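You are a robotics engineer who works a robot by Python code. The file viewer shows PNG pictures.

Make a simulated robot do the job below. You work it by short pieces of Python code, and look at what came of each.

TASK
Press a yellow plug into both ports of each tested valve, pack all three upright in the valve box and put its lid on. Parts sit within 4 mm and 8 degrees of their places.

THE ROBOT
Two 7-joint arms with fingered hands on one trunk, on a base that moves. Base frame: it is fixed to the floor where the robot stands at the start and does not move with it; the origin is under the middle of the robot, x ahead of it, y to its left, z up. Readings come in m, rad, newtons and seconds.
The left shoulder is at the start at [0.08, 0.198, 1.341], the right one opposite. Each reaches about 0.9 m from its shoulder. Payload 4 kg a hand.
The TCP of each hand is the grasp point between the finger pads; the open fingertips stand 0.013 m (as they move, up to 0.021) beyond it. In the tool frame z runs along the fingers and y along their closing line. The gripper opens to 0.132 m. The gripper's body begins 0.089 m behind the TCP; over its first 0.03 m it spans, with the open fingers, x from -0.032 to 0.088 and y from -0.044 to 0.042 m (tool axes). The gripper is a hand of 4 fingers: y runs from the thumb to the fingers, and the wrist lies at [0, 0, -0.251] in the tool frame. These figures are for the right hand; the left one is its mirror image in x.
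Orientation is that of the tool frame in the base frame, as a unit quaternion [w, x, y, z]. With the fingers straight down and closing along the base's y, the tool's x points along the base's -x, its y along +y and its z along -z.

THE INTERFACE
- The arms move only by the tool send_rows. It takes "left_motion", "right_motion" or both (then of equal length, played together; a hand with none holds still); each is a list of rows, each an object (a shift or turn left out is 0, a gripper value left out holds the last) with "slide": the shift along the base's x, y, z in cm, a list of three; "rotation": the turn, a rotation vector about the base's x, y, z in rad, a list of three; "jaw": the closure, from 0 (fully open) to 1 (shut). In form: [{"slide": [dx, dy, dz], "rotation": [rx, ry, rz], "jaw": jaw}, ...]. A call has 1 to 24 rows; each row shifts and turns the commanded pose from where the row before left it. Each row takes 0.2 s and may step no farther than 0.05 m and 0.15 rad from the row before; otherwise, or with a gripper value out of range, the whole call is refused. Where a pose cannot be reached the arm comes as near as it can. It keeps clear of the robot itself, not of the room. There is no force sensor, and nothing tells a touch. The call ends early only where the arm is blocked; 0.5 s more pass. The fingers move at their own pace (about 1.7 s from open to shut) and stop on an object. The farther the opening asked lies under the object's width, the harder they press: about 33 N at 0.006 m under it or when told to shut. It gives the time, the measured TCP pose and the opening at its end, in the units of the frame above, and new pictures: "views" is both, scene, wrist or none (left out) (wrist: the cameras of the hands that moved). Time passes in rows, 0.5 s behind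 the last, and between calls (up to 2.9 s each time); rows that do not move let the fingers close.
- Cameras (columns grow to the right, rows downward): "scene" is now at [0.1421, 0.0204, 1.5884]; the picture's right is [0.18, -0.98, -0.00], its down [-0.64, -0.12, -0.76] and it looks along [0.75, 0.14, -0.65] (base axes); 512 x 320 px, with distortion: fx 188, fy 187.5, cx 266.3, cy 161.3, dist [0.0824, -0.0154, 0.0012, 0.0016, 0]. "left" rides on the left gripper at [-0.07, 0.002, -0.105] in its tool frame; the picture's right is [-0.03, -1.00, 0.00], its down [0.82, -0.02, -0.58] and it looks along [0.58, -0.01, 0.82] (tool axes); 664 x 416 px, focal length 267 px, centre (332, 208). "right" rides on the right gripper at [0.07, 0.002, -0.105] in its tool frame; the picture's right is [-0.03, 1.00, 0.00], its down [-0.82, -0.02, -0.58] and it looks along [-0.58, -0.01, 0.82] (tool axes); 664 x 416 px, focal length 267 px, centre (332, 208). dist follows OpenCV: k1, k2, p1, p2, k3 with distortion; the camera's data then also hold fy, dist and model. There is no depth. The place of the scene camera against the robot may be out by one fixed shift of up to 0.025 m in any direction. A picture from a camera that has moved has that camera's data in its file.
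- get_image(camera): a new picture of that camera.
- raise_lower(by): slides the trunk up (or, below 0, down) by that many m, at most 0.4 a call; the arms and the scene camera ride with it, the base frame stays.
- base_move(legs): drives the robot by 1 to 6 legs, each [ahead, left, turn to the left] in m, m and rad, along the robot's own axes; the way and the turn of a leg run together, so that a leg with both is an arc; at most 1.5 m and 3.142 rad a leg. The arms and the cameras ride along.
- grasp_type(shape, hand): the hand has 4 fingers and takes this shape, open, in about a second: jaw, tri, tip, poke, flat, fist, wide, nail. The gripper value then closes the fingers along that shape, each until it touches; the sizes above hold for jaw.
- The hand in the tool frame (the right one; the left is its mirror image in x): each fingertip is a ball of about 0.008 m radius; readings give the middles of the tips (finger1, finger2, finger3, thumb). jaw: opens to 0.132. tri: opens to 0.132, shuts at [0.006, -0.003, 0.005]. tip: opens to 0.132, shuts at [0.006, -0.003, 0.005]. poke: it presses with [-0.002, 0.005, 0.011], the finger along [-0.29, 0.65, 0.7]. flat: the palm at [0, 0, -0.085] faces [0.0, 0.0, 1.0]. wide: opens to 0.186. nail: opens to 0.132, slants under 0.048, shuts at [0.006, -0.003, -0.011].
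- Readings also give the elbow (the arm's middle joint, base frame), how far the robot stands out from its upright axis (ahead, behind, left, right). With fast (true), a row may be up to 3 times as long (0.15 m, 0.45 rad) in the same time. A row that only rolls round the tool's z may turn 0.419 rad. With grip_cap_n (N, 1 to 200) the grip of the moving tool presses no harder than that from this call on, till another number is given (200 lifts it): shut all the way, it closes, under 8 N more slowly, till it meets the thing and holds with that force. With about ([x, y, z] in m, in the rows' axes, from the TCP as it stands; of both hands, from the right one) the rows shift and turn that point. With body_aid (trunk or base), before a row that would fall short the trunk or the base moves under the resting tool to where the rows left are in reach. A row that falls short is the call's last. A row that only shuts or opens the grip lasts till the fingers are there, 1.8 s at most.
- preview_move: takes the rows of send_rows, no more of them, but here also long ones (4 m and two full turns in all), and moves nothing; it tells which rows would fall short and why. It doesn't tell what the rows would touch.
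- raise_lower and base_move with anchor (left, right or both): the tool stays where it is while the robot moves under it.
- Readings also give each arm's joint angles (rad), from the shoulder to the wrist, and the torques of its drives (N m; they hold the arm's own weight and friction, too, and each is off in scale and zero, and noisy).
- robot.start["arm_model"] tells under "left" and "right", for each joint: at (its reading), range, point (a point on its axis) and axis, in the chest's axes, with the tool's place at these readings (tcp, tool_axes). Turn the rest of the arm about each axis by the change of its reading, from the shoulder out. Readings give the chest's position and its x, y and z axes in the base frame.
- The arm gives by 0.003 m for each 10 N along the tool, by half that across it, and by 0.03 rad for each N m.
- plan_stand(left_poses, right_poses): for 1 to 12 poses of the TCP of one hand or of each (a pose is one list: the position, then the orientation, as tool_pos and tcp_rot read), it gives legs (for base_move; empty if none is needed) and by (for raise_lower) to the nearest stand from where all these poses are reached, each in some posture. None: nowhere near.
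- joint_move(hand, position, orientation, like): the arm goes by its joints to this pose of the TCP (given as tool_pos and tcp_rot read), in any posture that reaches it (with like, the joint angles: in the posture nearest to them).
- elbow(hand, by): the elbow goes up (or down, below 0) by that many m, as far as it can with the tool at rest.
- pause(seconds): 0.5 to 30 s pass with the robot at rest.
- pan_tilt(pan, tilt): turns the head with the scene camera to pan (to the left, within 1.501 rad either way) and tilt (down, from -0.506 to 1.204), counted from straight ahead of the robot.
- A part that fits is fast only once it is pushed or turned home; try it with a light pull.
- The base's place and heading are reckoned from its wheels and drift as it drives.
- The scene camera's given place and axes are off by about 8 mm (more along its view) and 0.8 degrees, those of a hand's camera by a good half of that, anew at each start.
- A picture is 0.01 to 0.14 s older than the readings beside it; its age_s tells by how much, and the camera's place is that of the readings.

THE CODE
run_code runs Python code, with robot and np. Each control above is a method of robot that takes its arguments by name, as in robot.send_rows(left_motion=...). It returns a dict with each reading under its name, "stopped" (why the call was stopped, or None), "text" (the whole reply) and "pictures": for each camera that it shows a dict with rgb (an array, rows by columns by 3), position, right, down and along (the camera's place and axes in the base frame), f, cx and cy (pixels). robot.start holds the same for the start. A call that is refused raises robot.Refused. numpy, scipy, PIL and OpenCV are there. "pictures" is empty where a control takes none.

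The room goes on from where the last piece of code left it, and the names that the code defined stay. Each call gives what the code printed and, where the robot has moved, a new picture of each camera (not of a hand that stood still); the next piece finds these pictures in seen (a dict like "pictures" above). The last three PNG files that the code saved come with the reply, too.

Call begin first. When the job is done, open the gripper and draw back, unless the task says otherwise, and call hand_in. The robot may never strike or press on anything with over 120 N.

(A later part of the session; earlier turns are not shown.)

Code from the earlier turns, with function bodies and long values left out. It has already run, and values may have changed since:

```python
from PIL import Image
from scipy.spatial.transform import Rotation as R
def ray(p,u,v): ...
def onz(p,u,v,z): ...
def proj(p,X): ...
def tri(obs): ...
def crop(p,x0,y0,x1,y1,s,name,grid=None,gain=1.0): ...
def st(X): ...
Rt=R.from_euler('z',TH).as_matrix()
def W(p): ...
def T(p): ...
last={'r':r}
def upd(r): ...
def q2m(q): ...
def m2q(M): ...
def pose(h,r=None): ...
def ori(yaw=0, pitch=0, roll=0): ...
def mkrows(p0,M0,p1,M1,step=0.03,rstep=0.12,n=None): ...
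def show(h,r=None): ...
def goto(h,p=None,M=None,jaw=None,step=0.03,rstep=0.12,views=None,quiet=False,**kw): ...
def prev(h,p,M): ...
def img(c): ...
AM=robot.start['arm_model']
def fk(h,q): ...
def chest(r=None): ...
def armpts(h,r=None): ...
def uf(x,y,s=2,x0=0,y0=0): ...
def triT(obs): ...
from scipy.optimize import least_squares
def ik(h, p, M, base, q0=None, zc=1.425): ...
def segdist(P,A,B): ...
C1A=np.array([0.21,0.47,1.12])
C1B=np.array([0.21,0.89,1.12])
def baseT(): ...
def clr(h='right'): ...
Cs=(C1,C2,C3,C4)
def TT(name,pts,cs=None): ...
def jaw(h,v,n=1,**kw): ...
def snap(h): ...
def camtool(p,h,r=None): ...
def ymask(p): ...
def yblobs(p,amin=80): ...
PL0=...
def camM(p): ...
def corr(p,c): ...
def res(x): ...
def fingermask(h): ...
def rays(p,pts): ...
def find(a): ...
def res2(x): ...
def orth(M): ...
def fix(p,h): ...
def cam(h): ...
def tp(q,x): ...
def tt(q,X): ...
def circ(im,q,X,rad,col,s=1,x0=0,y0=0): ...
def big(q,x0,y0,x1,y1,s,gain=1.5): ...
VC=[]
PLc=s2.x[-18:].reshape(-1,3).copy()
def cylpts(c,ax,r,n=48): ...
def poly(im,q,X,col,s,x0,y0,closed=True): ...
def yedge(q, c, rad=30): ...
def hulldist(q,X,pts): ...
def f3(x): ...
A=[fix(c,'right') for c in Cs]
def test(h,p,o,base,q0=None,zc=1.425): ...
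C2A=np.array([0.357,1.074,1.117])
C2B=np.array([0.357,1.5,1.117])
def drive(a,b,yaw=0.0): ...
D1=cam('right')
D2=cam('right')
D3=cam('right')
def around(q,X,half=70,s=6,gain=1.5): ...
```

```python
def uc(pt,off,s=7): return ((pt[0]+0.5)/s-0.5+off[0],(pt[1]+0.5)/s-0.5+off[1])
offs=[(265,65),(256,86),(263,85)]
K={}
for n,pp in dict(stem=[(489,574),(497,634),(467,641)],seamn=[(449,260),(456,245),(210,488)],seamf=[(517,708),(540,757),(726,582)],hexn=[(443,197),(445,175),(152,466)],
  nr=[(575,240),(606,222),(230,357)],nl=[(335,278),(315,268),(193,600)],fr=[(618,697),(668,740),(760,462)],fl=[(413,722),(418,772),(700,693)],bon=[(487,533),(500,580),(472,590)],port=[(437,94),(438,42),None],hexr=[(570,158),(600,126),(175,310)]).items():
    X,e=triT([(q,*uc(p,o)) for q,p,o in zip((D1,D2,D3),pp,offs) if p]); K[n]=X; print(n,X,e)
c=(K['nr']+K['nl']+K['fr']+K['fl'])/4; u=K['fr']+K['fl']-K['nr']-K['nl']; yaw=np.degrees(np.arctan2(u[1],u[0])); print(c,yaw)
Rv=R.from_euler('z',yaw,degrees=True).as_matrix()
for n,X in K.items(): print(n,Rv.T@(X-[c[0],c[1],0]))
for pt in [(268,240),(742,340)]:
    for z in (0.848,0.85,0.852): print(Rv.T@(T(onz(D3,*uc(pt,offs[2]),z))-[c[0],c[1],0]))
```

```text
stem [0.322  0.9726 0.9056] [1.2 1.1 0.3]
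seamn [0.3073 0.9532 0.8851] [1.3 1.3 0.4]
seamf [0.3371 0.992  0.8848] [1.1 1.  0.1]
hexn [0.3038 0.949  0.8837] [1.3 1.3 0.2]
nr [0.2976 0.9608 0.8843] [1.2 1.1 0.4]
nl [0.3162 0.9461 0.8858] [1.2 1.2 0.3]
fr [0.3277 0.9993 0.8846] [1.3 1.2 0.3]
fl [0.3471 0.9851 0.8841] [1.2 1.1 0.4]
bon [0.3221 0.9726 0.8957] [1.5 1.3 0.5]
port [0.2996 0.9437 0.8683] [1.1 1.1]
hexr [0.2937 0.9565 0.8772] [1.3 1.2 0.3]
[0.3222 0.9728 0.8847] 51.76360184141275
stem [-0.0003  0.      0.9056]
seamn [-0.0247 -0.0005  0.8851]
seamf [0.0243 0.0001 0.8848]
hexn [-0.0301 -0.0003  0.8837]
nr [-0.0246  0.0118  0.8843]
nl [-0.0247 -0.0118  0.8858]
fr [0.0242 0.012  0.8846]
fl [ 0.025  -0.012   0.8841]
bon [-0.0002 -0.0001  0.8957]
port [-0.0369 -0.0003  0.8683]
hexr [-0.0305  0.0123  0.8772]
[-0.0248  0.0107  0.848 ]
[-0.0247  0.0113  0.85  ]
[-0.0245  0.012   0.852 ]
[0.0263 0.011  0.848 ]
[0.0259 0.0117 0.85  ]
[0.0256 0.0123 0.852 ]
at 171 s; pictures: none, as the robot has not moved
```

```python
# valve frame: origin on port axis at the centre, x along ports, z up
def valve_lines():
    L=[]
    L.append(np.array([[x,y,0.0168] for x,y in [(-.025,-.012),(.025,-.012),(.025,.012),(-.025,.012),(-.025,-.012)]]))
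    for sx in (-1,1):
        L.append(np.array([[sx*.025,y,z] for y,z in [(-.012,.0168),(-.014,.0145),(-.014,-.0145),(-.012,-.0165),(.012,-.0165),(.014,-.0145),(.014,.0145),(.012,.0168)]]))
        c=cylpts([sx*.037,0,0],[1,0,0],0.009,24); L.append(np.vstack([c,c[:1]]))
        c=cylpts([sx*.037,0,0],[1,0,0],0.0055,24); L.append(np.vstack([c,c[:1]]))
    c=cylpts([0,0,.0275],[0,0,1],0.009,24); L.append(np.vstack([c,c[:1]]))
    c=cylpts([0,0,.0375],[0,0,1],0.004,16); L.append(np.vstack([c,c[:1]]))
    return L
def drawvalve(im,q,c,M,s,x0,y0,col=(255,0,0)):
    for l in valve_lines(): poly(im,q,l@M.T+c,col,s,x0,y0,False)
def Rz(d): return Rt@R.from_euler('z',d,degrees=True).as_matrix()
def rel(h,d=(0,0,0),rv=(0,0,0),n=None,step=0.02,jawv=None,tail=0,**kw):
    # d in table frame (m), rv rotation vector in table frame (rad)
    d=W(d); rv=W(rv)
    if n is None: n=max(1,int(np.ceil(max(np.linalg.norm(d)/step,np.linalg.norm(rv)/0.1))))
    rows=[{'slide':[float(x) for x in d/n*100],'rotation':[float(x) for x in rv/n]} for i in range(n)]+[{}]*tail
    if jawv is not None: rows[0]['jaw']=float(jawv)
    r=upd(robot.send_rows(**{h+'_motion':rows},**kw))
    if r['stopped']: print('STOPPED',r['stopped'])
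    return r
V=np.array([0.3222,0.9728,0.868]); Vy=51.8
goto('right',[V[0],V[1],0.915],ori(Vy,0),jaw=0.6); print(clr())
q=cam('right'); print(T(q['tcp']))
im,x0,y0=around(q,W(V),80,6); drawvalve(im,q,W(V),Rz(Vy),6,x0,y0); print(x0,y0); Image.fromarray(im).save('a.png')
```

```text
right T [0.3208 0.9737 0.9163] z-axis [-0.0015 -0.0061 -1.    ] y-axis [-0.7874  0.6164 -0.0026] open 0.0528 q [0.094, -0.202, 0.925, 0.972, 2.421, 2.096, -0.145] stopped None
c1 0.102 c2 0.105
[0.321  0.973  0.9165]
250 85
at 173 s; pictures: scene, right, a.png
```

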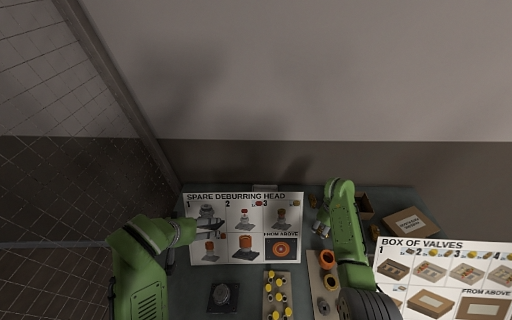

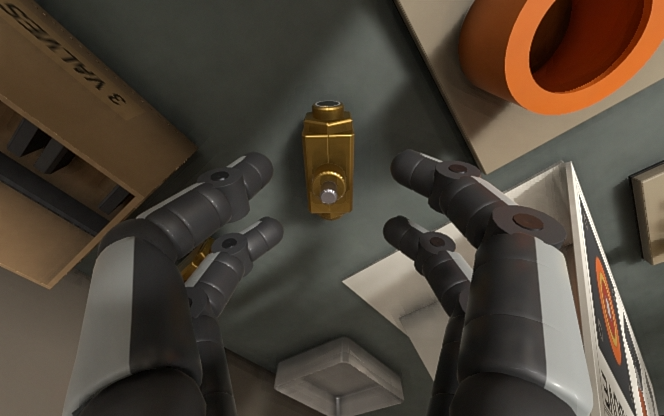

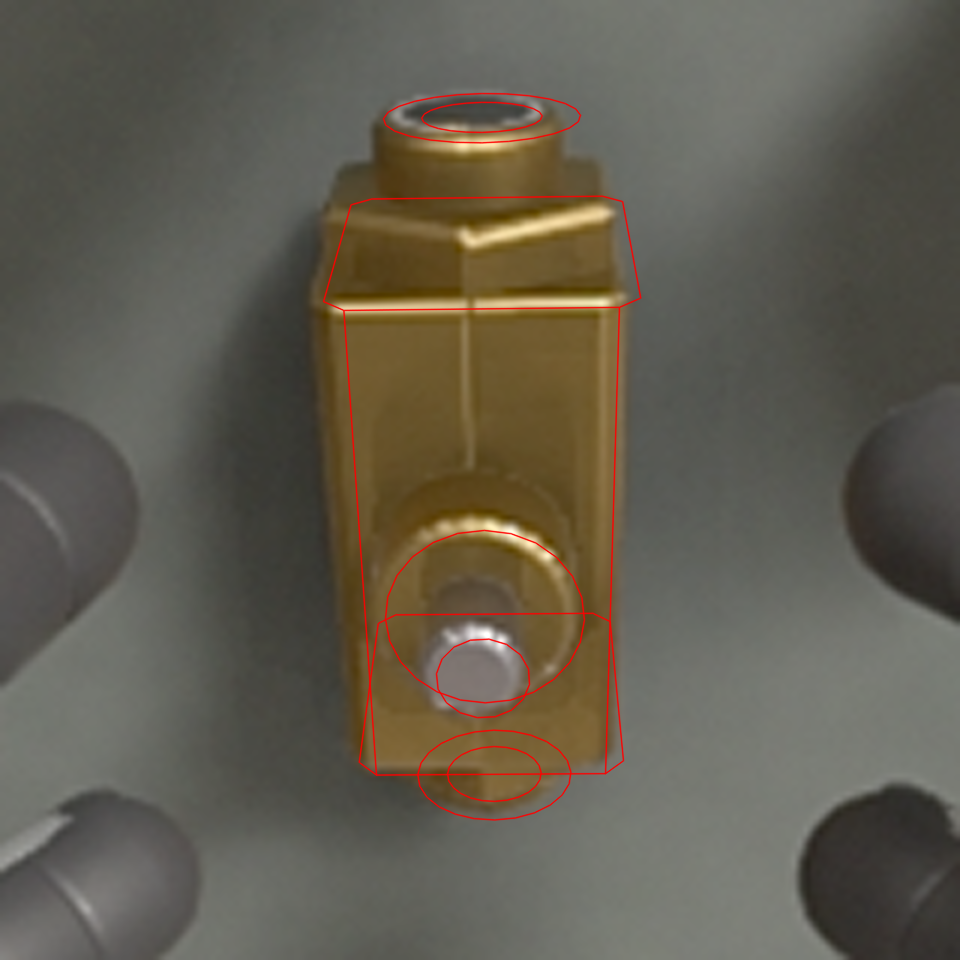

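```python
rel('right',[0.0018,-0.0012,-0.0435],rv=[0.005,0,0],step=0.008); show('right'); print(clr())
q1=cam('right')
r=jaw('right',1.0,3); show('right'); print(r['right_fingertips'])
q=cam('right'); print(T(q['tcp']))
Image.fromarray(np.hstack([big(q1,240,90,420,290,4),big(q,240,90,420,290,4)])).save('a.png')
```

```text
right T [0.3226 0.9743 0.8719] z-axis [-0.005   0.0032 -1.    ] y-axis [-0.7849  0.6195  0.006 ] open 0.0528 q [0.099, -0.138, 0.796, 0.948, 2.503, 1.965, -0.077] stopped None
c1 0.094 c2 0.106
right T [0.3227 0.9739 0.8717] z-axis [-0.0051  0.0032 -1.    ] y-axis [-0.7862  0.618   0.006 ] open 0.0235 q [0.101, -0.138, 0.796, 0.948, 2.503, 1.965, -0.077] stopped None
[[0.018, 0.0188, 0.0048], [-0.0182, 0.0192, 0.0052], [-0.0178, -0.0176, 0.0038], [0.0177, -0.0179, 0.0035]]
[0.3222 0.9724 0.8732]
at 178 s; pictures: scene, right, a.png
```

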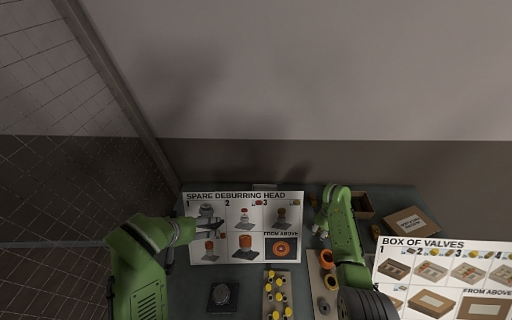

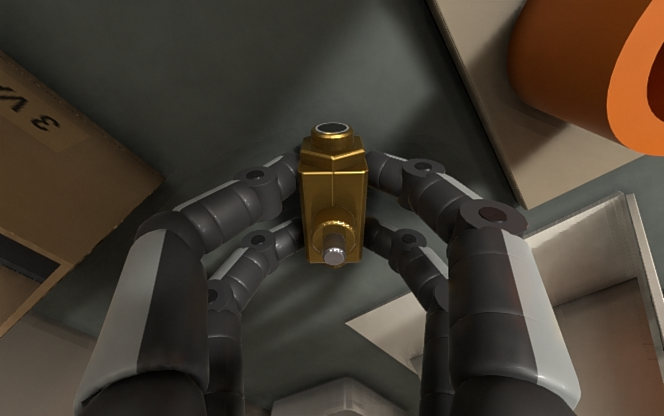

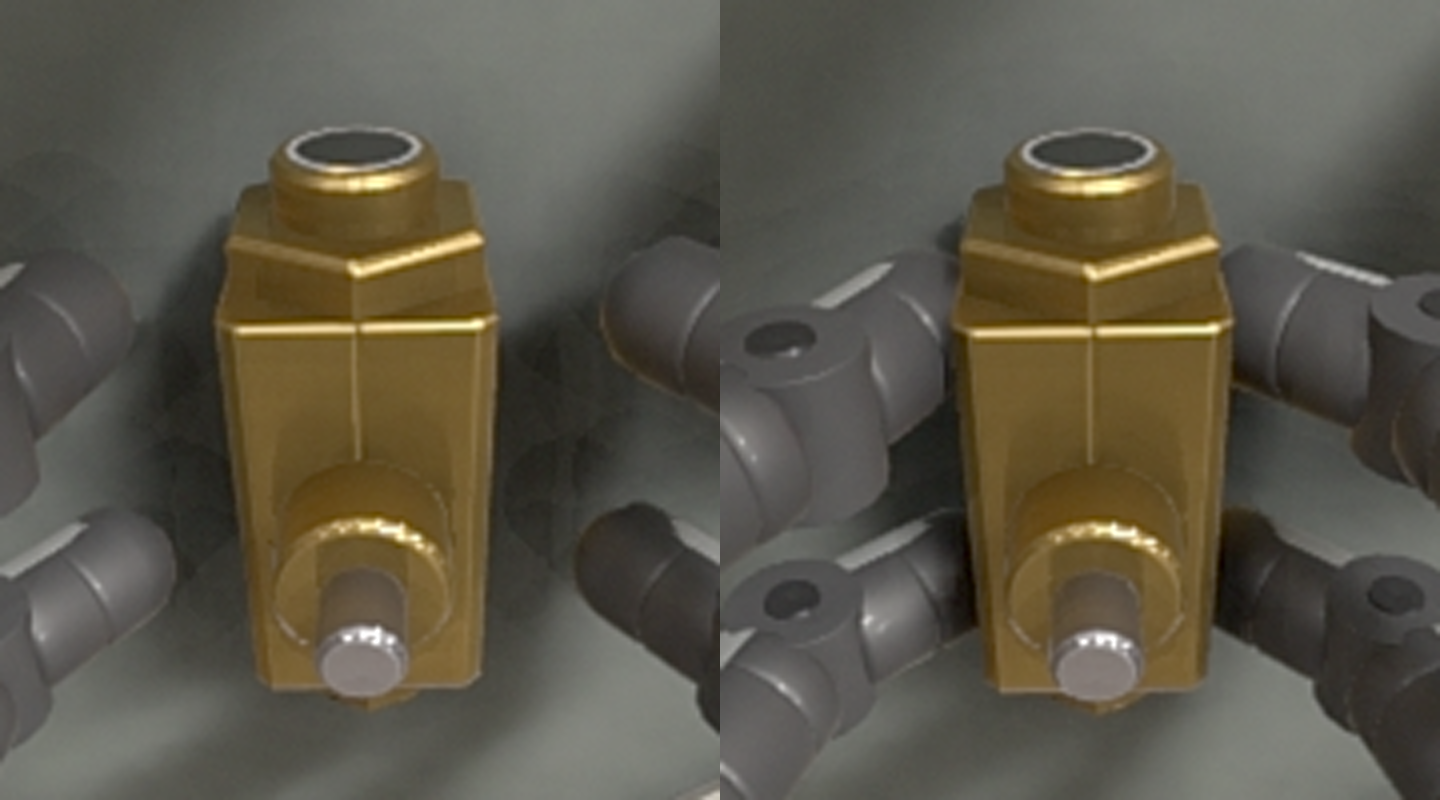

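```python
rel('right',[0,0,0.03],step=0.008)
G1=cam('right')
goto('right',[0.31,0.975,1.0],ori(40,5),step=0.02); print(clr())
goto('right',[0.26,0.985,1.06],ori(20,20),step=0.02); print(clr())
drive(-0.42,1.21)
G2=cam('right'); show('right'); show('left')
Image.fromarray(np.hstack([big(G1,240,90,420,290,4),big(G2,240,90,420,290,4)])).save('a.png')
```

```text
right T [0.31   0.9736 1.0022] z-axis [ 0.0874 -0.0056 -0.9962] y-axis [-0.6432  0.7632 -0.0607] open 0.0235 q [0.103, -0.375, 1.147, 1.173, 2.265, 2.356, -0.112] stopped None
c1 0.123 c2 0.115
right T [0.2609 0.9854 1.0579] z-axis [ 0.3369  0.0055 -0.9415] y-axis [-0.3227  0.9401 -0.11  ] open 0.0233 q [0.11, -0.707, 1.101, 1.754, 2.365, 2.271, 0.311] stopped None
c1 0.099 c2 0.143
base None [-0.4156  1.2134  0.0573]
right T [0.0126 0.9857 1.0587] z-axis [ 0.3395  0.0045 -0.9406] y-axis [-0.3182  0.9416 -0.1104] open 0.0233 q [0.11, -0.707, 1.1, 1.756, 2.365, 2.269, 0.311] stopped None
left T [-0.0148  1.4321  1.1023] z-axis [ 0.5036  0.0027 -0.8639] y-axis [ 0.003  -1.     -0.0014] open 0.1322 q [0.117, -0.653, 0.757, 2.243, 2.354, 2.3, 0.649] stopped None
at 185 s; pictures: scene, right, left, a.png
```

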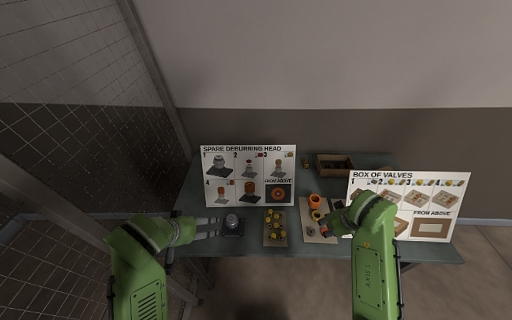

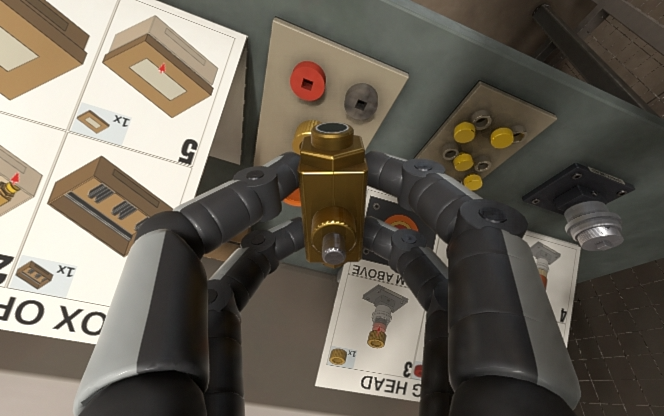

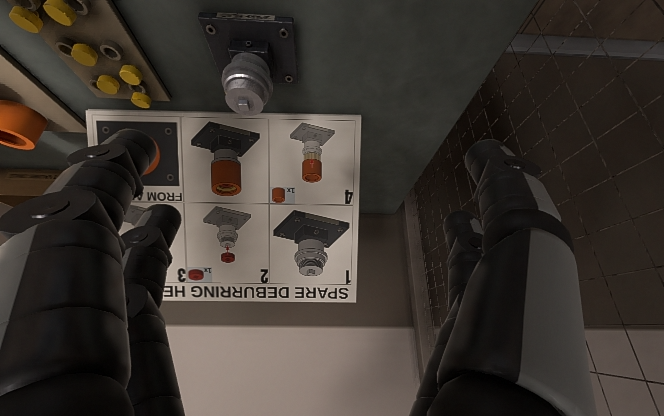

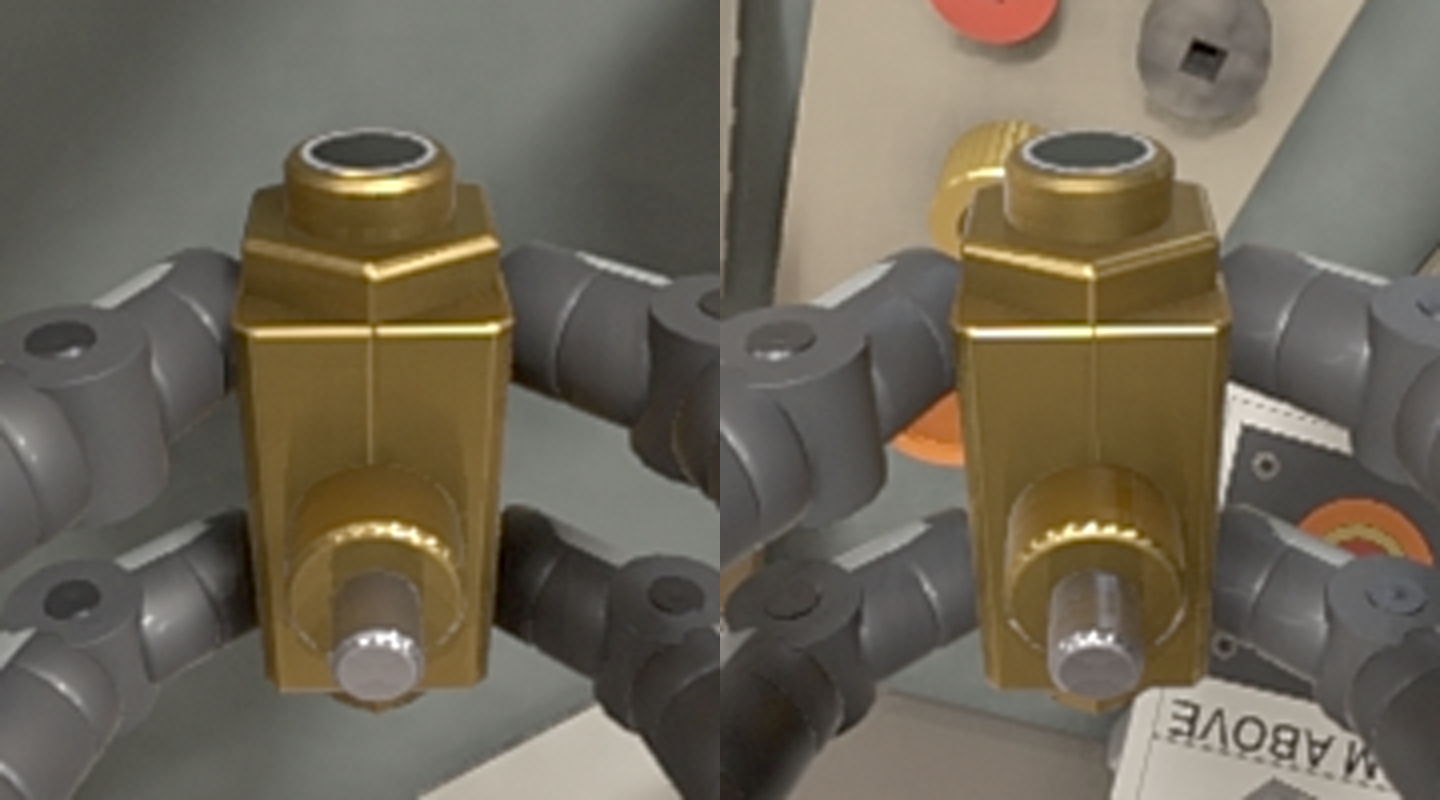

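```python
def horiz(phi,up=1):
    z=np.array([np.cos(np.radians(phi)),np.sin(np.radians(phi)),0]); x=np.array([0,0,up*1.0]); return Rt@np.array([x,np.cross(z,x),z]).T
def lori(psi,pitch=22):
    return Rt@R.from_euler('z',psi,degrees=True).as_matrix()@Rt.T@ori(180,pitch)
def test2(h,p,M,base=None,q0=None):
    q,e1,e2,P=ik(h,p,M,baseT() if base is None else base,q0)
    print(h,p,q.round(2),round(e1,3),round(e2,3),'elbow',P[3].round(2),'wrist',P[5].round(2),'c1 %.3f c2 %.3f'%(segdist(P,C1A,C1B),segdist(P,C2A,C2B)))
    return q
for phi in (50,70):
    qq=test2('right',(0.08,1.20,1.02),horiz(phi,-1)); 
    q2=qq.copy(); q2[6]-=np.pi*np.sign(q2[6]); test2('right',(0.08,1.20,1.02),horiz(phi,1),q0=q2)
for psi in (-30,-60,-90):
    test2('left',(0.08,1.20,1.07),lori(psi)); test2('left',(0.08,1.20,1.12),lori(psi))
```

```text
right (0.08, 1.2, 1.02) [ 0.03 -0.77  1.18  0.78  2.16 -1.12  2.98] 0.0 0.0 elbow [-0.35  1.02  1.17] wrist [-0.08  1.01  1.02] c1 0.315 c2 0.293
right (0.08, 1.2, 1.02) [ 0.03 -0.77  1.18  0.78  2.16 -1.12 -0.16] 0.0 0.0 elbow [-0.35  1.02  1.17] wrist [-0.08  1.01  1.02] c1 0.315 c2 0.293
right (0.08, 1.2, 1.02) [ 0.13  0.42 -0.21  1.8   2.84  2.84 -0.9 ] 0.061 0.837 elbow [-0.2   1.    1.12] wrist [0.09 0.96 1.21] c1 0.168 c2 0.283
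right (0.08, 1.2, 1.02) [ 0.13  0.42 -0.21  1.8   2.84  2.84  2.24] 0.061 0.837 elbow [-0.2   1.    1.12] wrist [0.09 0.96 1.21] c1 0.168 c2 0.283
left (0.08, 1.2, 1.07) [-0.46 -0.08  0.7   1.63  2.28  2.36  0.63] 0.0 0.0 elbow [-0.24  1.36  1.14] wrist [-0.    1.25  1.3 ] c1 0.340 c2 0.281
left (0.08, 1.2, 1.12) [-0.46 -0.1   0.91  1.53  2.15  2.55  0.49] 0.0 0.0 elbow [-0.22  1.35  1.17] wrist [-0.    1.25  1.35] c1 0.336 c2 0.277
left (0.08, 1.2, 1.07) [-0.34 -0.06  0.75  1.52  2.47  2.44  0.05] 0.0 0.0 elbow [-0.22  1.37  1.15] wrist [0.03 1.28 1.3 ] c1 0.340 c2 0.281
left (0.08, 1.2, 1.12) [-0.34 -0.09  0.98  1.4   2.35  2.6  -0.06] 0.0 0.0 elbow [-0.21  1.37  1.18] wrist [0.03 1.28 1.35] c1 0.336 c2 0.277
left (0.08, 1.2, 1.07) [-0.27  0.01  0.86  1.24  2.48  2.6  -0.6 ] 0.0 0.0 elbow [-0.19  1.37  1.18] wrist [0.08 1.29 1.3 ] c1 0.340 c2 0.277
left (0.08, 1.2, 1.12) [-0.27 -0.04  1.14  1.05  2.4   2.71 -0.68] 0.0 0.0 elbow [-0.18  1.37  1.21] wrist [0.08 1.29 1.35] c1 0.336 c2 0.277
at 185 s; pictures: none, as the robot has not moved
```

```python
def sols(h,p,M,base=None,n=25):
    rng=np.array(AM[h]['range']); out=[]; rs=np.random.RandomState(0)
    for i in range(n):
        q0=rng[:,0]+(rng[:,1]-rng[:,0])*rs.rand(7); q0[:4]=last['r'][h+'_joint angles'][:4]
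        q,e1,e2,P=ik(h,p,M,baseT() if base is None else base,q0)
        if e1<0.002 and e2<0.01 and not any(np.abs(q[4:]-o[4:]).max()<0.7 for o in out): out.append(q)
    return out
for phi in (30,50,70):
    print(phi,[x.round(2) for x in sols('right',(0.08,1.20,1.02),horiz(phi,1))])
    print(phi,[x.round(2) for x in sols('right',(0.08,1.20,1.02),horiz(phi,-1))])
print(prev('right',(0.08,1.20,1.02),horiz(50,-1)))
print(prev('right',(0.08,1.20,1.02),horiz(50,1)))
```

```text
30 [array([-0.28, -0.98,  1.31,  0.8 , -0.66,  0.58,  1.88]), array([-0.28, -0.43,  0.11,  1.74,  2.21, -0.33, -0.49])]
30 [array([-0.28, -0.73,  0.72,  1.33, -0.87,  0.4 , -0.94]), array([-0.28, -0.51,  0.27,  1.64,  2.26, -0.34,  2.6 ])]
50 [array([ 0.03, -0.5 ,  0.53,  1.35,  2.  , -1.08,  0.06]), array([ 0.03, -0.64,  0.85,  1.1 , -1.67,  1.09,  2.52])]
50 [array([ 0.03, -0.61,  0.78,  1.16, -1.68,  1.09, -0.6 ]), array([ 0.03, -0.77,  1.18,  0.78,  2.16, -1.12,  2.98]), array([ 0.04, -0.14, -0.19,  1.8 ,  1.94, -1.07, -2.98])]
70 [array([ 0.16, -0.28,  0.63,  1.02,  2.11, -1.65,  0.29]), array([ 0.16, -0.29,  0.65,  1.  , -2.03,  1.65,  2.43])]
70 [array([ 0.16, -0.28,  0.62,  1.03, -2.03,  1.65, -0.71]), array([ 0.16, -0.19,  0.41,  1.19,  2.1 , -1.65, -2.81])]
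right hand would fall short: row 2, 3, 4, 5 (row 2: joint 5 at its end (1 is at the shoulder); short by 0.03 m and 0.175 rad; another posture of the arm reaches the last pose; with body_aid the robot looks for a place from which the rows are in reach)
right fingertips at the last pose, as now bent (base frame): [[1.113, 0.493, 1.001], [1.113, 0.493, 1.037], [1.104, 0.457, 1.037], [1.104, 0.458, 1.0]]
right hand would fall short: row 5, 6, 7, 8, 9, 10 (row 5: joint 5 at its end (1 is at the shoulder); short by 0.009 m and 0.122 rad; another posture of the arm reaches the last pose; with body_aid the robot looks for a place from which the rows are in reach)
right fingertips at the last pose, as now bent (base frame): [[1.104, 0.456, 1.037], [1.104, 0.456, 1.001], [1.112, 0.493, 1.001], [1.112, 0.493, 1.038]]
at 185 s; pictures: scene
```

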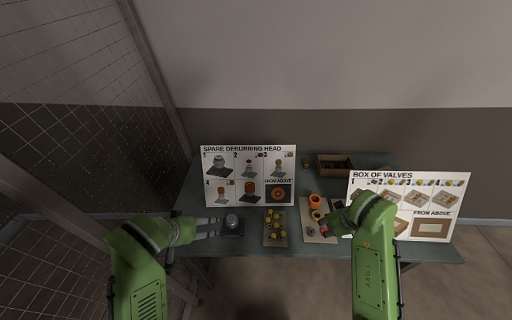

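```python
PITCH=27
NEAR=np.array([-0.018,0,0.005])   # pinch point of the left hand's camera-side finger pair
def gotopt(h,pt,X,M,**kw):
    return goto(h,np.array(X)-T(M@np.array(pt)),M,**kw)
def findplug(q,guess,z=0.874):
    u=proj(q,W([guess[0],guess[1],z])); bl=yblobs(q); i=int(np.argmin([np.linalg.norm(b[0]-u) for b in bl])); c=bl[i][0]
    e=yedge(q,c,45)
    def f(x):
        cc=W([x[0],x[1],z]); return hulldist(q,np.vstack([cylpts(cc+[0,0,.0048],[0,0,1],x[2]),cylpts(cc-[0,0,.0048],[0,0,1],x[2])]),e)
    s=least_squares(f,[*T(onz(q,*c,z))[:2],0.011],loss='cauchy',f_scale=0.5,x_scale=0.001)
    return np.array([s.x[0],s.x[1],z]),s.x[2],np.median(np.abs(s.fun))
PLG={k:T(x) for k,x in zip(PL0,PLc)}
goto('left',[0.02,1.27,1.05],lori(-20,27),jaw=0.6)
gotopt('left',NEAR,PLG['n_l']+[0,0,0.07],lori(-47,PITCH))
q=cam('left'); E1=q
for k in PLG: print(k,PLG[k],findplug(q,PLG[k]))
Image.fromarray(big(q,150,0,500,260,3)).save('a.png')
```

```text
left T [0.0225 1.2681 1.046 ] z-axis [ 0.4231 -0.1549 -0.8927] y-axis [-0.3382 -0.9411  0.003 ] open 0.0527 q [-0.386, -0.414, 0.625, 2.005, 2.361, 2.176, 0.846] stopped None
left T [0.0576 1.167  0.957 ] z-axis [ 0.3129 -0.3316 -0.89  ] y-axis [-0.7318 -0.6815 -0.0034] open 0.0527 q [-0.463, -0.154, 0.403, 1.684, 2.74, 1.789, 0.681] stopped None
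n_l [0.0504 1.1754 0.8742] (array([0.0484, 1.1754, 0.874 ]), np.float64(0.010962011989513305), np.float64(0.363578225907915))
n_r [0.06   1.1342 0.873 ] (array([0.0574, 1.1356, 0.874 ]), np.float64(0.010414806658243729), np.float64(0.26032906824838165))
m_r [0.0968 1.1623 0.8739] (array([0.0942, 1.1625, 0.874 ]), np.float64(0.011342530043563821), np.float64(0.22943040479607646))
m_l [0.1225 1.1978 0.8732] (array([0.1195, 1.1978, 0.874 ]), np.float64(0.011195869810625848), np.float64(0.23951260895671567))
f_r [0.1379 1.1594 0.874 ] (array([0.1345, 1.1598, 0.874 ]), np.float64(0.011226205831160041), np.float64(0.39970713676669334))
f_l [0.1622 1.1864 0.8736] (array([0.159 , 1.1871, 0.874 ]), np.float64(0.010024022416036393), np.float64(0.437409740432841))
at 189 s; pictures: scene, left, a.png
```

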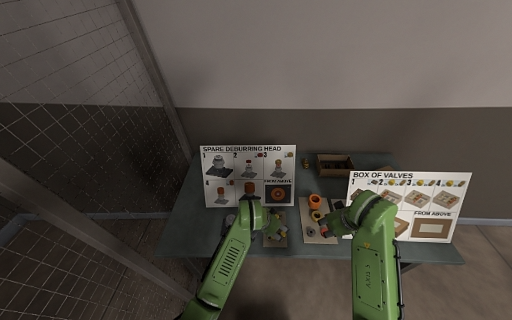

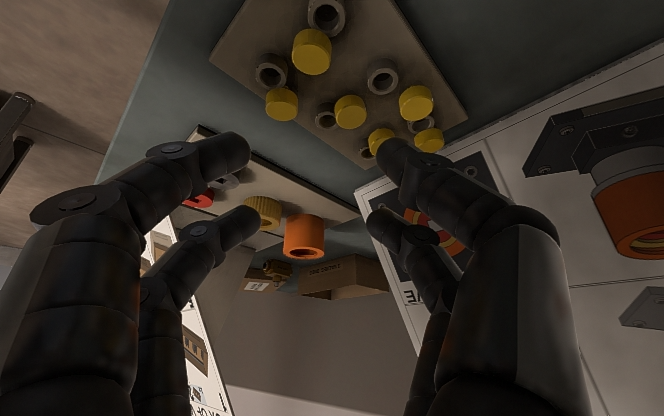

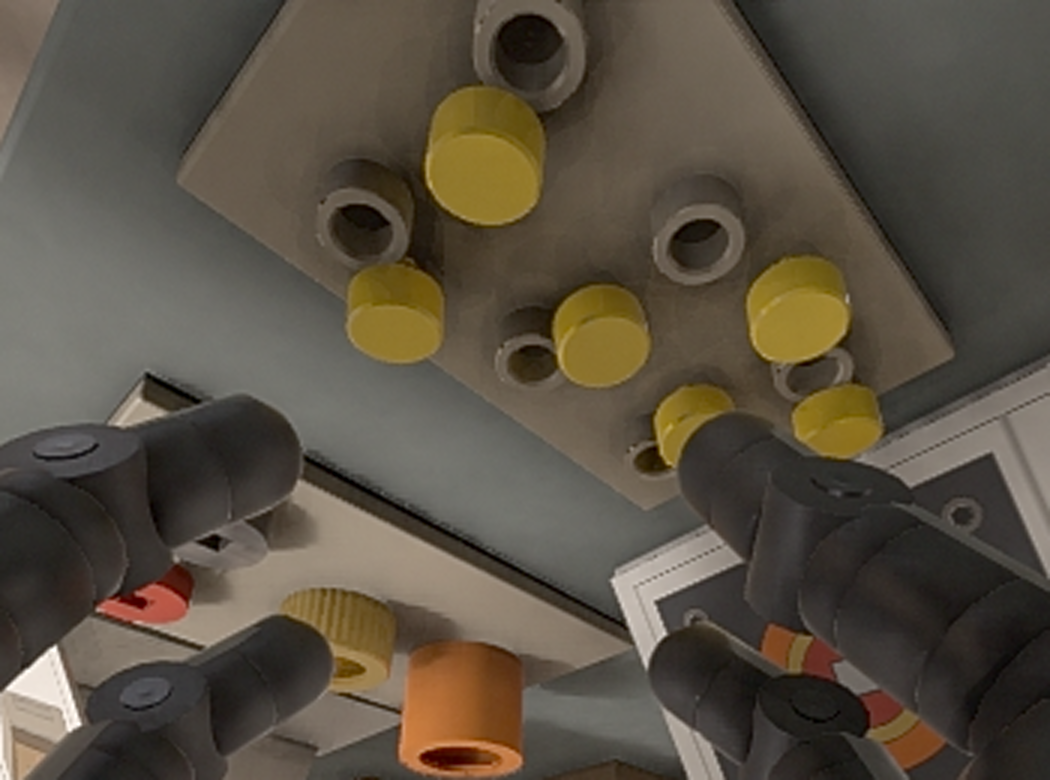

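```python
dP=np.array([-0.0026,0.0003,0])
for k in PLG: PLG[k]=PLG[k]+dP
Mp=lori(-35,PITCH)
print(prev('left',PLG['n_l']-T(Mp@NEAR),Mp)[:300])
def approach(k,M,hs=(0.04,0.018),jv=0.74):
    gotopt('left',NEAR,PLG[k]+[0,0,hs[0]],M,jaw=jv,step=0.015)
    est=[]
    for hgt in hs[1:]+(None,):
        q=cam('left'); x,rad,e=findplug(q,PLG[k]); est.append(x); n=T(tp(q,NEAR))
        print('plug',x,round(rad,4),round(e,2),'pinch',n,'diff',x-n)
        if hgt is None: break
        rel('left',x+[0,0,hgt]-n,step=0.008)
    PLG[k]=np.mean(est,0); return q,x,n
q,x,n=approach('n_l',Mp); show('left')
im=big(q,200,30,440,250,4,1.8)
Image.fromarray(im).save('a.png')
```

```text
every row is in reach
left fingertips at the last pose, as now bent (base frame): [[1.036, 0.497, 0.877], [1.031, 0.465, 0.893], [1.099, 0.456, 0.893], [1.103, 0.487, 0.877]]
left T [0.0612 1.1681 0.9302] z-axis [ 0.3684 -0.2576 -0.8933] y-axis [-0.5743 -0.8186 -0.0008] open 0.0297 q [-0.527, -0.147, 0.344, 1.656, 2.679, 1.658, 0.993] stopped None
plug [0.0493 1.1738 0.874 ] 0.0109 0.44 pinch [0.0508 1.1756 0.9169] diff [-0.0015 -0.0018 -0.0429]
plug [0.0485 1.1747 0.874 ] 0.0107 0.52 pinch [0.0497 1.1742 0.8903] diff [-0.0013  0.0005 -0.0163]
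left T [0.0597 1.1661 0.9022] z-axis [ 0.3684 -0.258  -0.8932] y-axis [-0.5755 -0.8178 -0.0011] open 0.034 q [-0.531, -0.134, 0.298, 1.613, 2.717, 1.56, 1.033] stopped None
at 191 s; pictures: scene, left, a.png
```

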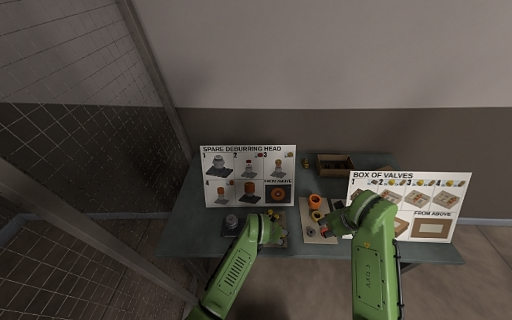

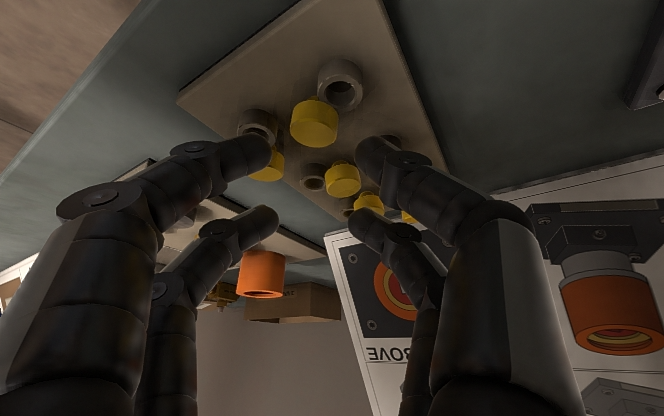

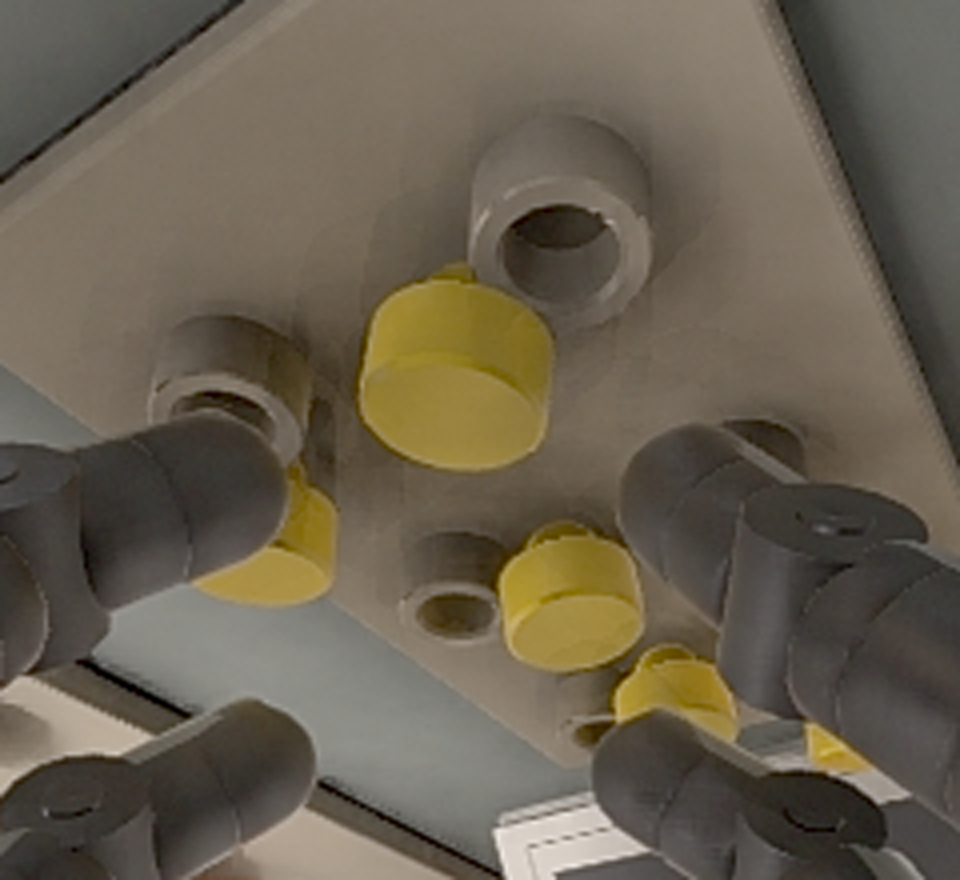

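```python
rel('left',[-0.001,0.0003,-0.0153],step=0.005)
q1=cam('left'); print(findplug(q1,PLG['n_l']),T(tp(q1,NEAR)))
r=jaw('left',1.0,4,grip_cap_n=7); show('left'); print(r['left_fingertips'])
q2=cam('left'); print(findplug(q2,PLG['n_l']),T(tp(q2,NEAR)))
Image.fromarray(np.hstack([big(q1,230,90,400,260,4,1.8),big(q2,230,90,400,260,4,1.8)])).save('a.png')
```

```text
(array([0.0486, 1.1746, 0.874 ]), np.float64(0.010538110058548569), np.float64(0.494350119487617)) [0.0476 1.1759 0.8771]
left T [0.0586 1.1672 0.8897] z-axis [ 0.3684 -0.2576 -0.8933] y-axis [-0.5743 -0.8186 -0.0008] open 0.0086 q [-0.531, -0.131, 0.276, 1.592, 2.738, 1.506, 1.051] stopped None
[[-0.018, 0.0168, 0.0046], [0.0176, 0.0045, 0.0059], [0.0172, -0.0074, 0.0061], [-0.0178, -0.0149, 0.0045]]
(array([0.0493, 1.1738, 0.874 ]), np.float64(0.010396329577147225), np.float64(0.5682645565653015)) [0.0476 1.1761 0.8773]
at 194 s; pictures: scene, left, a.png
```

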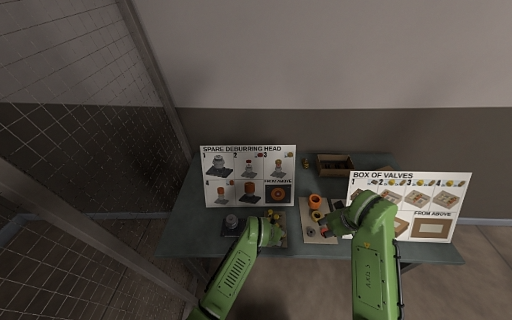

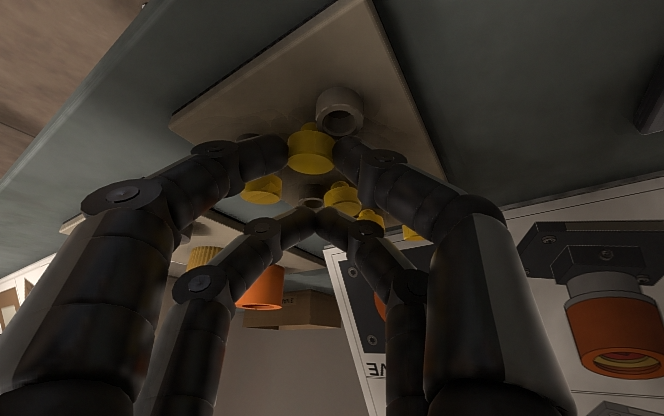

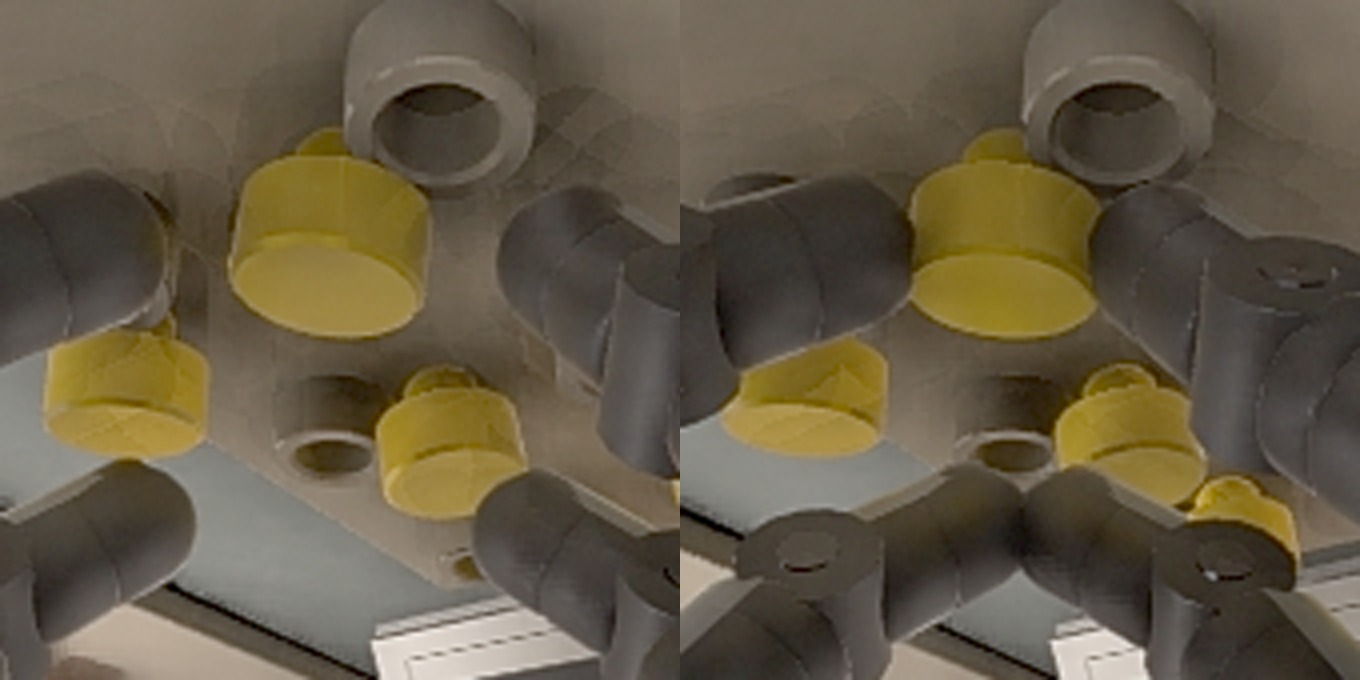

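```python
rel('left',[0,0,0.024],step=0.006); q3=cam('left')
rel('left',[0,0.02,0.08],step=0.02)
goto('left',[0.05,1.33,1.10],lori(-35,PITCH),step=0.025); q4=cam('left')
Image.fromarray(np.hstack([big(q3,230,90,400,260,4,1.8),big(q4,230,90,400,260,4,1.8)])).save('a.png')
goto('right',[-0.02,1.0,1.10],ori(20,40),step=0.025)
q0=np.array(last['r']['right_joint angles'])
tgt=np.array([0.0,1.18,1.08]); Mt=horiz(70,1)
qs=[x for x in sols('right',tgt,Mt) if x[5]<0]; print(qs)
c,C=chest()
for t in np.linspace(0,1,9):
    p,M,pts,_=fk('right',q0*(1-t)+qs[0]*t); print(round(t,2),T(C@p+c),T(C@M[:,2]),T(C@pts[5]+c))
```

```text
left T [0.0483 1.3302 1.0993] z-axis [ 0.3712 -0.2629 -0.8906] y-axis [-0.576  -0.8175  0.0012] open 0.0091 q [-0.044, -0.394, 0.852, 1.885, 2.429, 2.489, 0.175] stopped None
right T [-0.0218  0.9992  1.1003] z-axis [ 0.6435 -0.0102 -0.7654] y-axis [-0.254   0.9404 -0.226 ] open 0.0237 q [0.08, -0.911, 0.768, 2.323, 2.632, 1.787, 0.597] stopped None
[array([ 0.2816, -0.5408,  0.5751,  1.5399,  2.1399, -1.8155,  0.5741])]
0.0 [-0.0239  0.999   1.0998] [ 0.6449 -0.0076 -0.7642] [-0.186   1.0009  1.2919]
0.12 [0.0318 0.9288 1.1274] [ 0.7934 -0.2637 -0.5486] [-0.1676  0.9951  1.2652]
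0.25 [0.072  0.8903 1.1756] [ 0.8862 -0.3907 -0.249 ] [-0.1507  0.9885  1.2382]
0.38 [0.0989 0.8919 1.2266] [ 0.9324 -0.3558  0.0625] [-0.1354  0.9813  1.211 ]
0.5 [0.1133 0.9317 1.2617] [ 0.9357 -0.1666  0.3108] [-0.1218  0.9736  1.1836]
0.62 [0.1136 0.9984 1.266 ] [0.8898 0.1313 0.437 ] [-0.11    0.9654  1.1562]
0.75 [0.0965 1.0743 1.233 ] [0.7816 0.4665 0.4139] [-0.0999  0.9571  1.129 ]
0.88 [0.0592 1.1392 1.1657] [0.6002 0.7587 0.2531] [-0.0917  0.9486  1.1021]
1.0 [0.0021 1.1757 1.0756] [0.3471 0.9378 0.    ] [-0.0852  0.94    1.0756]
at 200 s; pictures: scene, right, left, a.png
```

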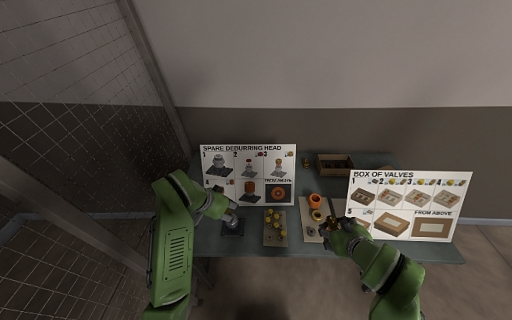

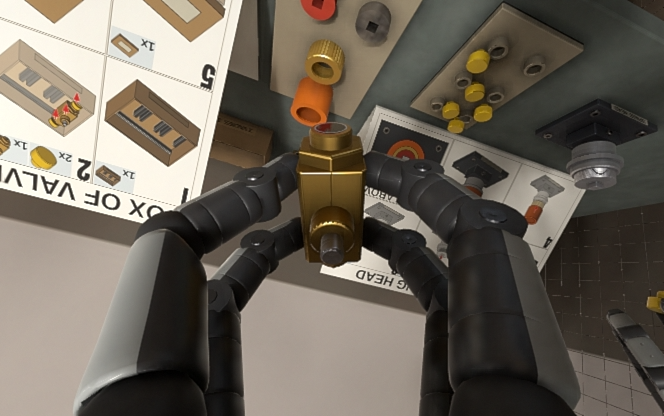

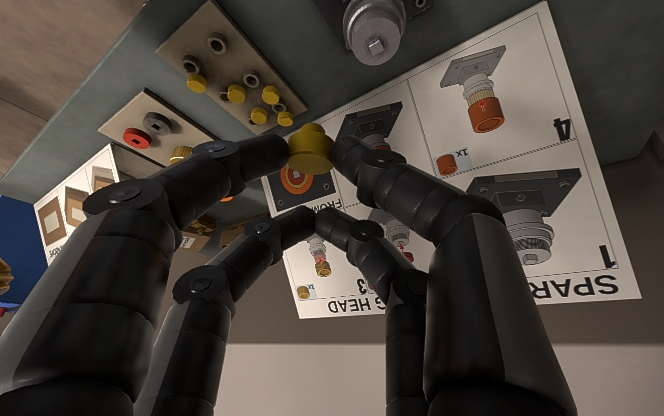

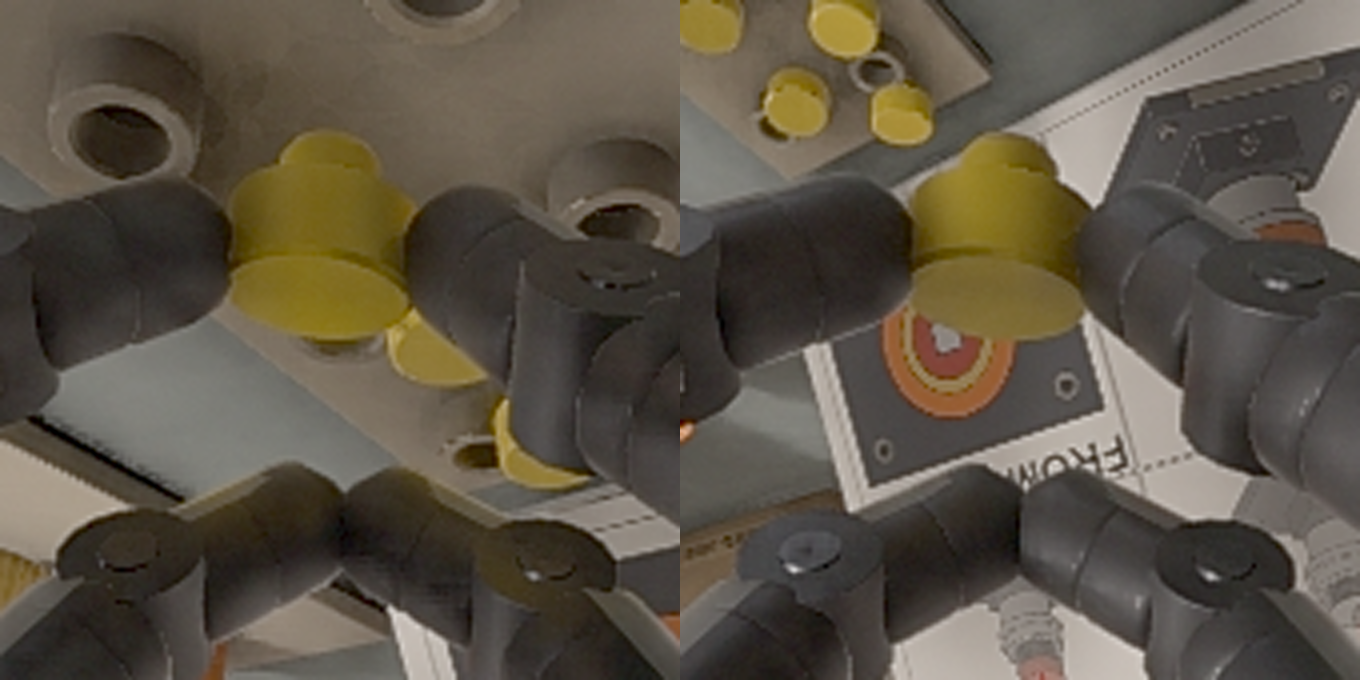

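```python
def jm(h,p,M,like=None):
    kw={} if like is None else {'like':[float(x) for x in like]}
    try:
        r=upd(robot.joint_move(hand=h,position=[float(x) for x in W(p)],orientation=m2q(M),**kw)); show(h); return True
    except robot.Refused as e:
        print('REFUSED',e); return False
ok=jm('right',[0.03,1.16,1.14],horiz(70,1),qs[0])
```

```text
REFUSED it found no way there; nothing moved
at 200 s; pictures: scene
```

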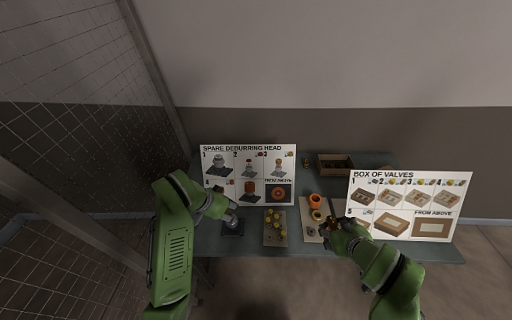

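```python
def jrows(h,q0,q1,n):
    c,C=chest(); P=[fk(h,q0*(1-t)+q1*t)[:2] for t in np.linspace(0,1,n+1)]
    return [{'slide':[float(x) for x in C@(P[i+1][0]-P[i][0])*100],'rotation':[float(x) for x in C@R.from_matrix(P[i+1][1]@P[i][1].T).as_rotvec()]} for i in range(n)]
rows=jrows('right',q0,qs[0],24)
print(max(np.linalg.norm(r_['slide']) for r_ in rows),max(np.linalg.norm(r_['rotation']) for r_ in rows))
print(robot.preview_move(right_motion=rows)['text'])
```

```text
3.8793226855074057 0.1464344757330833
right hand would fall short: row 12, 13, 14, 15, 16, 17, 18, 19, 20, 21, 22, 23, 24 (row 12: the arm would meet the robot's body; short by 0.003 m and 0.017 rad; another posture of the arm reaches the last pose; with body_aid the robot looks for a place from which the rows are in reach)
right fingertips at the last pose, as now bent (base frame): [[1.055, 0.516, 1.094], [1.055, 0.516, 1.058], [1.051, 0.552, 1.058], [1.052, 0.552, 1.094]]
at 200 s; pictures: scene
```

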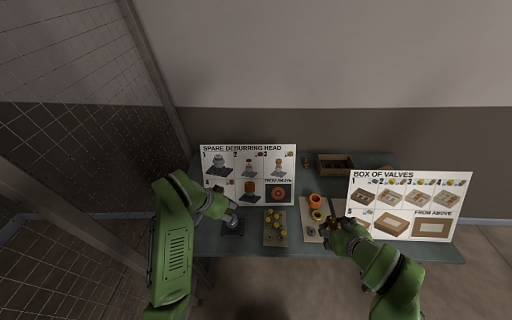

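```python
def fkT(h,q):
    c,C=chest(); p,M,pts,_=fk(h,q); return T(C@p+c),C@M,np.array([T(C@x+c) for x in pts])
for q6 in (1.8,1.2,0.6,0,-0.6,-1.2,-1.8):
    qq=np.array([0.1,-0.3,0.8,1.25,2.2,q6,0.6]); p,M,P=fkT('right',qq); print(q6,p,T(M[:,2]),P[3],P[5])
qa=np.array([0.1,-0.3,0.8,1.25,2.2,1.2,0.6]); qb=qa.copy(); qb[5]=-1.2
rows=jrows('right',q0,qa,8)+jrows('right',qa,qb,16)
print(robot.preview_move(right_motion=rows)['text'])
```

```text
1.8 [0.0833 0.8765 0.9243] [ 0.2047 -0.3922 -0.8968] [-0.273   1.0071  1.1305] [0.0319 0.9751 1.1497]
1.2 [0.1787 0.836  1.0005] [ 0.584  -0.5536 -0.5936] [-0.273   1.0071  1.1305] [0.0319 0.9751 1.1497]
0.6 [0.252  0.8634 1.1025] [ 0.8759 -0.4443 -0.1877] [-0.273   1.0071  1.1305] [0.0319 0.9751 1.1497]
0 [0.2778 0.9493 1.1947] [ 0.9784 -0.1024  0.1791] [-0.273   1.0071  1.1305] [0.0319 0.9751 1.1497]
-0.6 [0.247  1.0637 1.2448] [0.8557 0.3526 0.3786] [-0.273   1.0071  1.1305] [0.0319 0.9751 1.1497]
-1.2 [0.1703 1.1665 1.2354] [0.5507 0.7618 0.3412] [-0.273   1.0071  1.1305] [0.0319 0.9751 1.1497]
-1.8 [0.0746 1.2219 1.1698] [0.1698 0.9822 0.0799] [-0.273   1.0071  1.1305] [0.0319 0.9751 1.1497]
every row is in reach
right fingertips at the last pose, as now bent (base frame): [[1.114, 0.358, 1.249], [1.127, 0.366, 1.217], [1.129, 0.401, 1.226], [1.117, 0.393, 1.259]]
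at 200 s; pictures: scene
```

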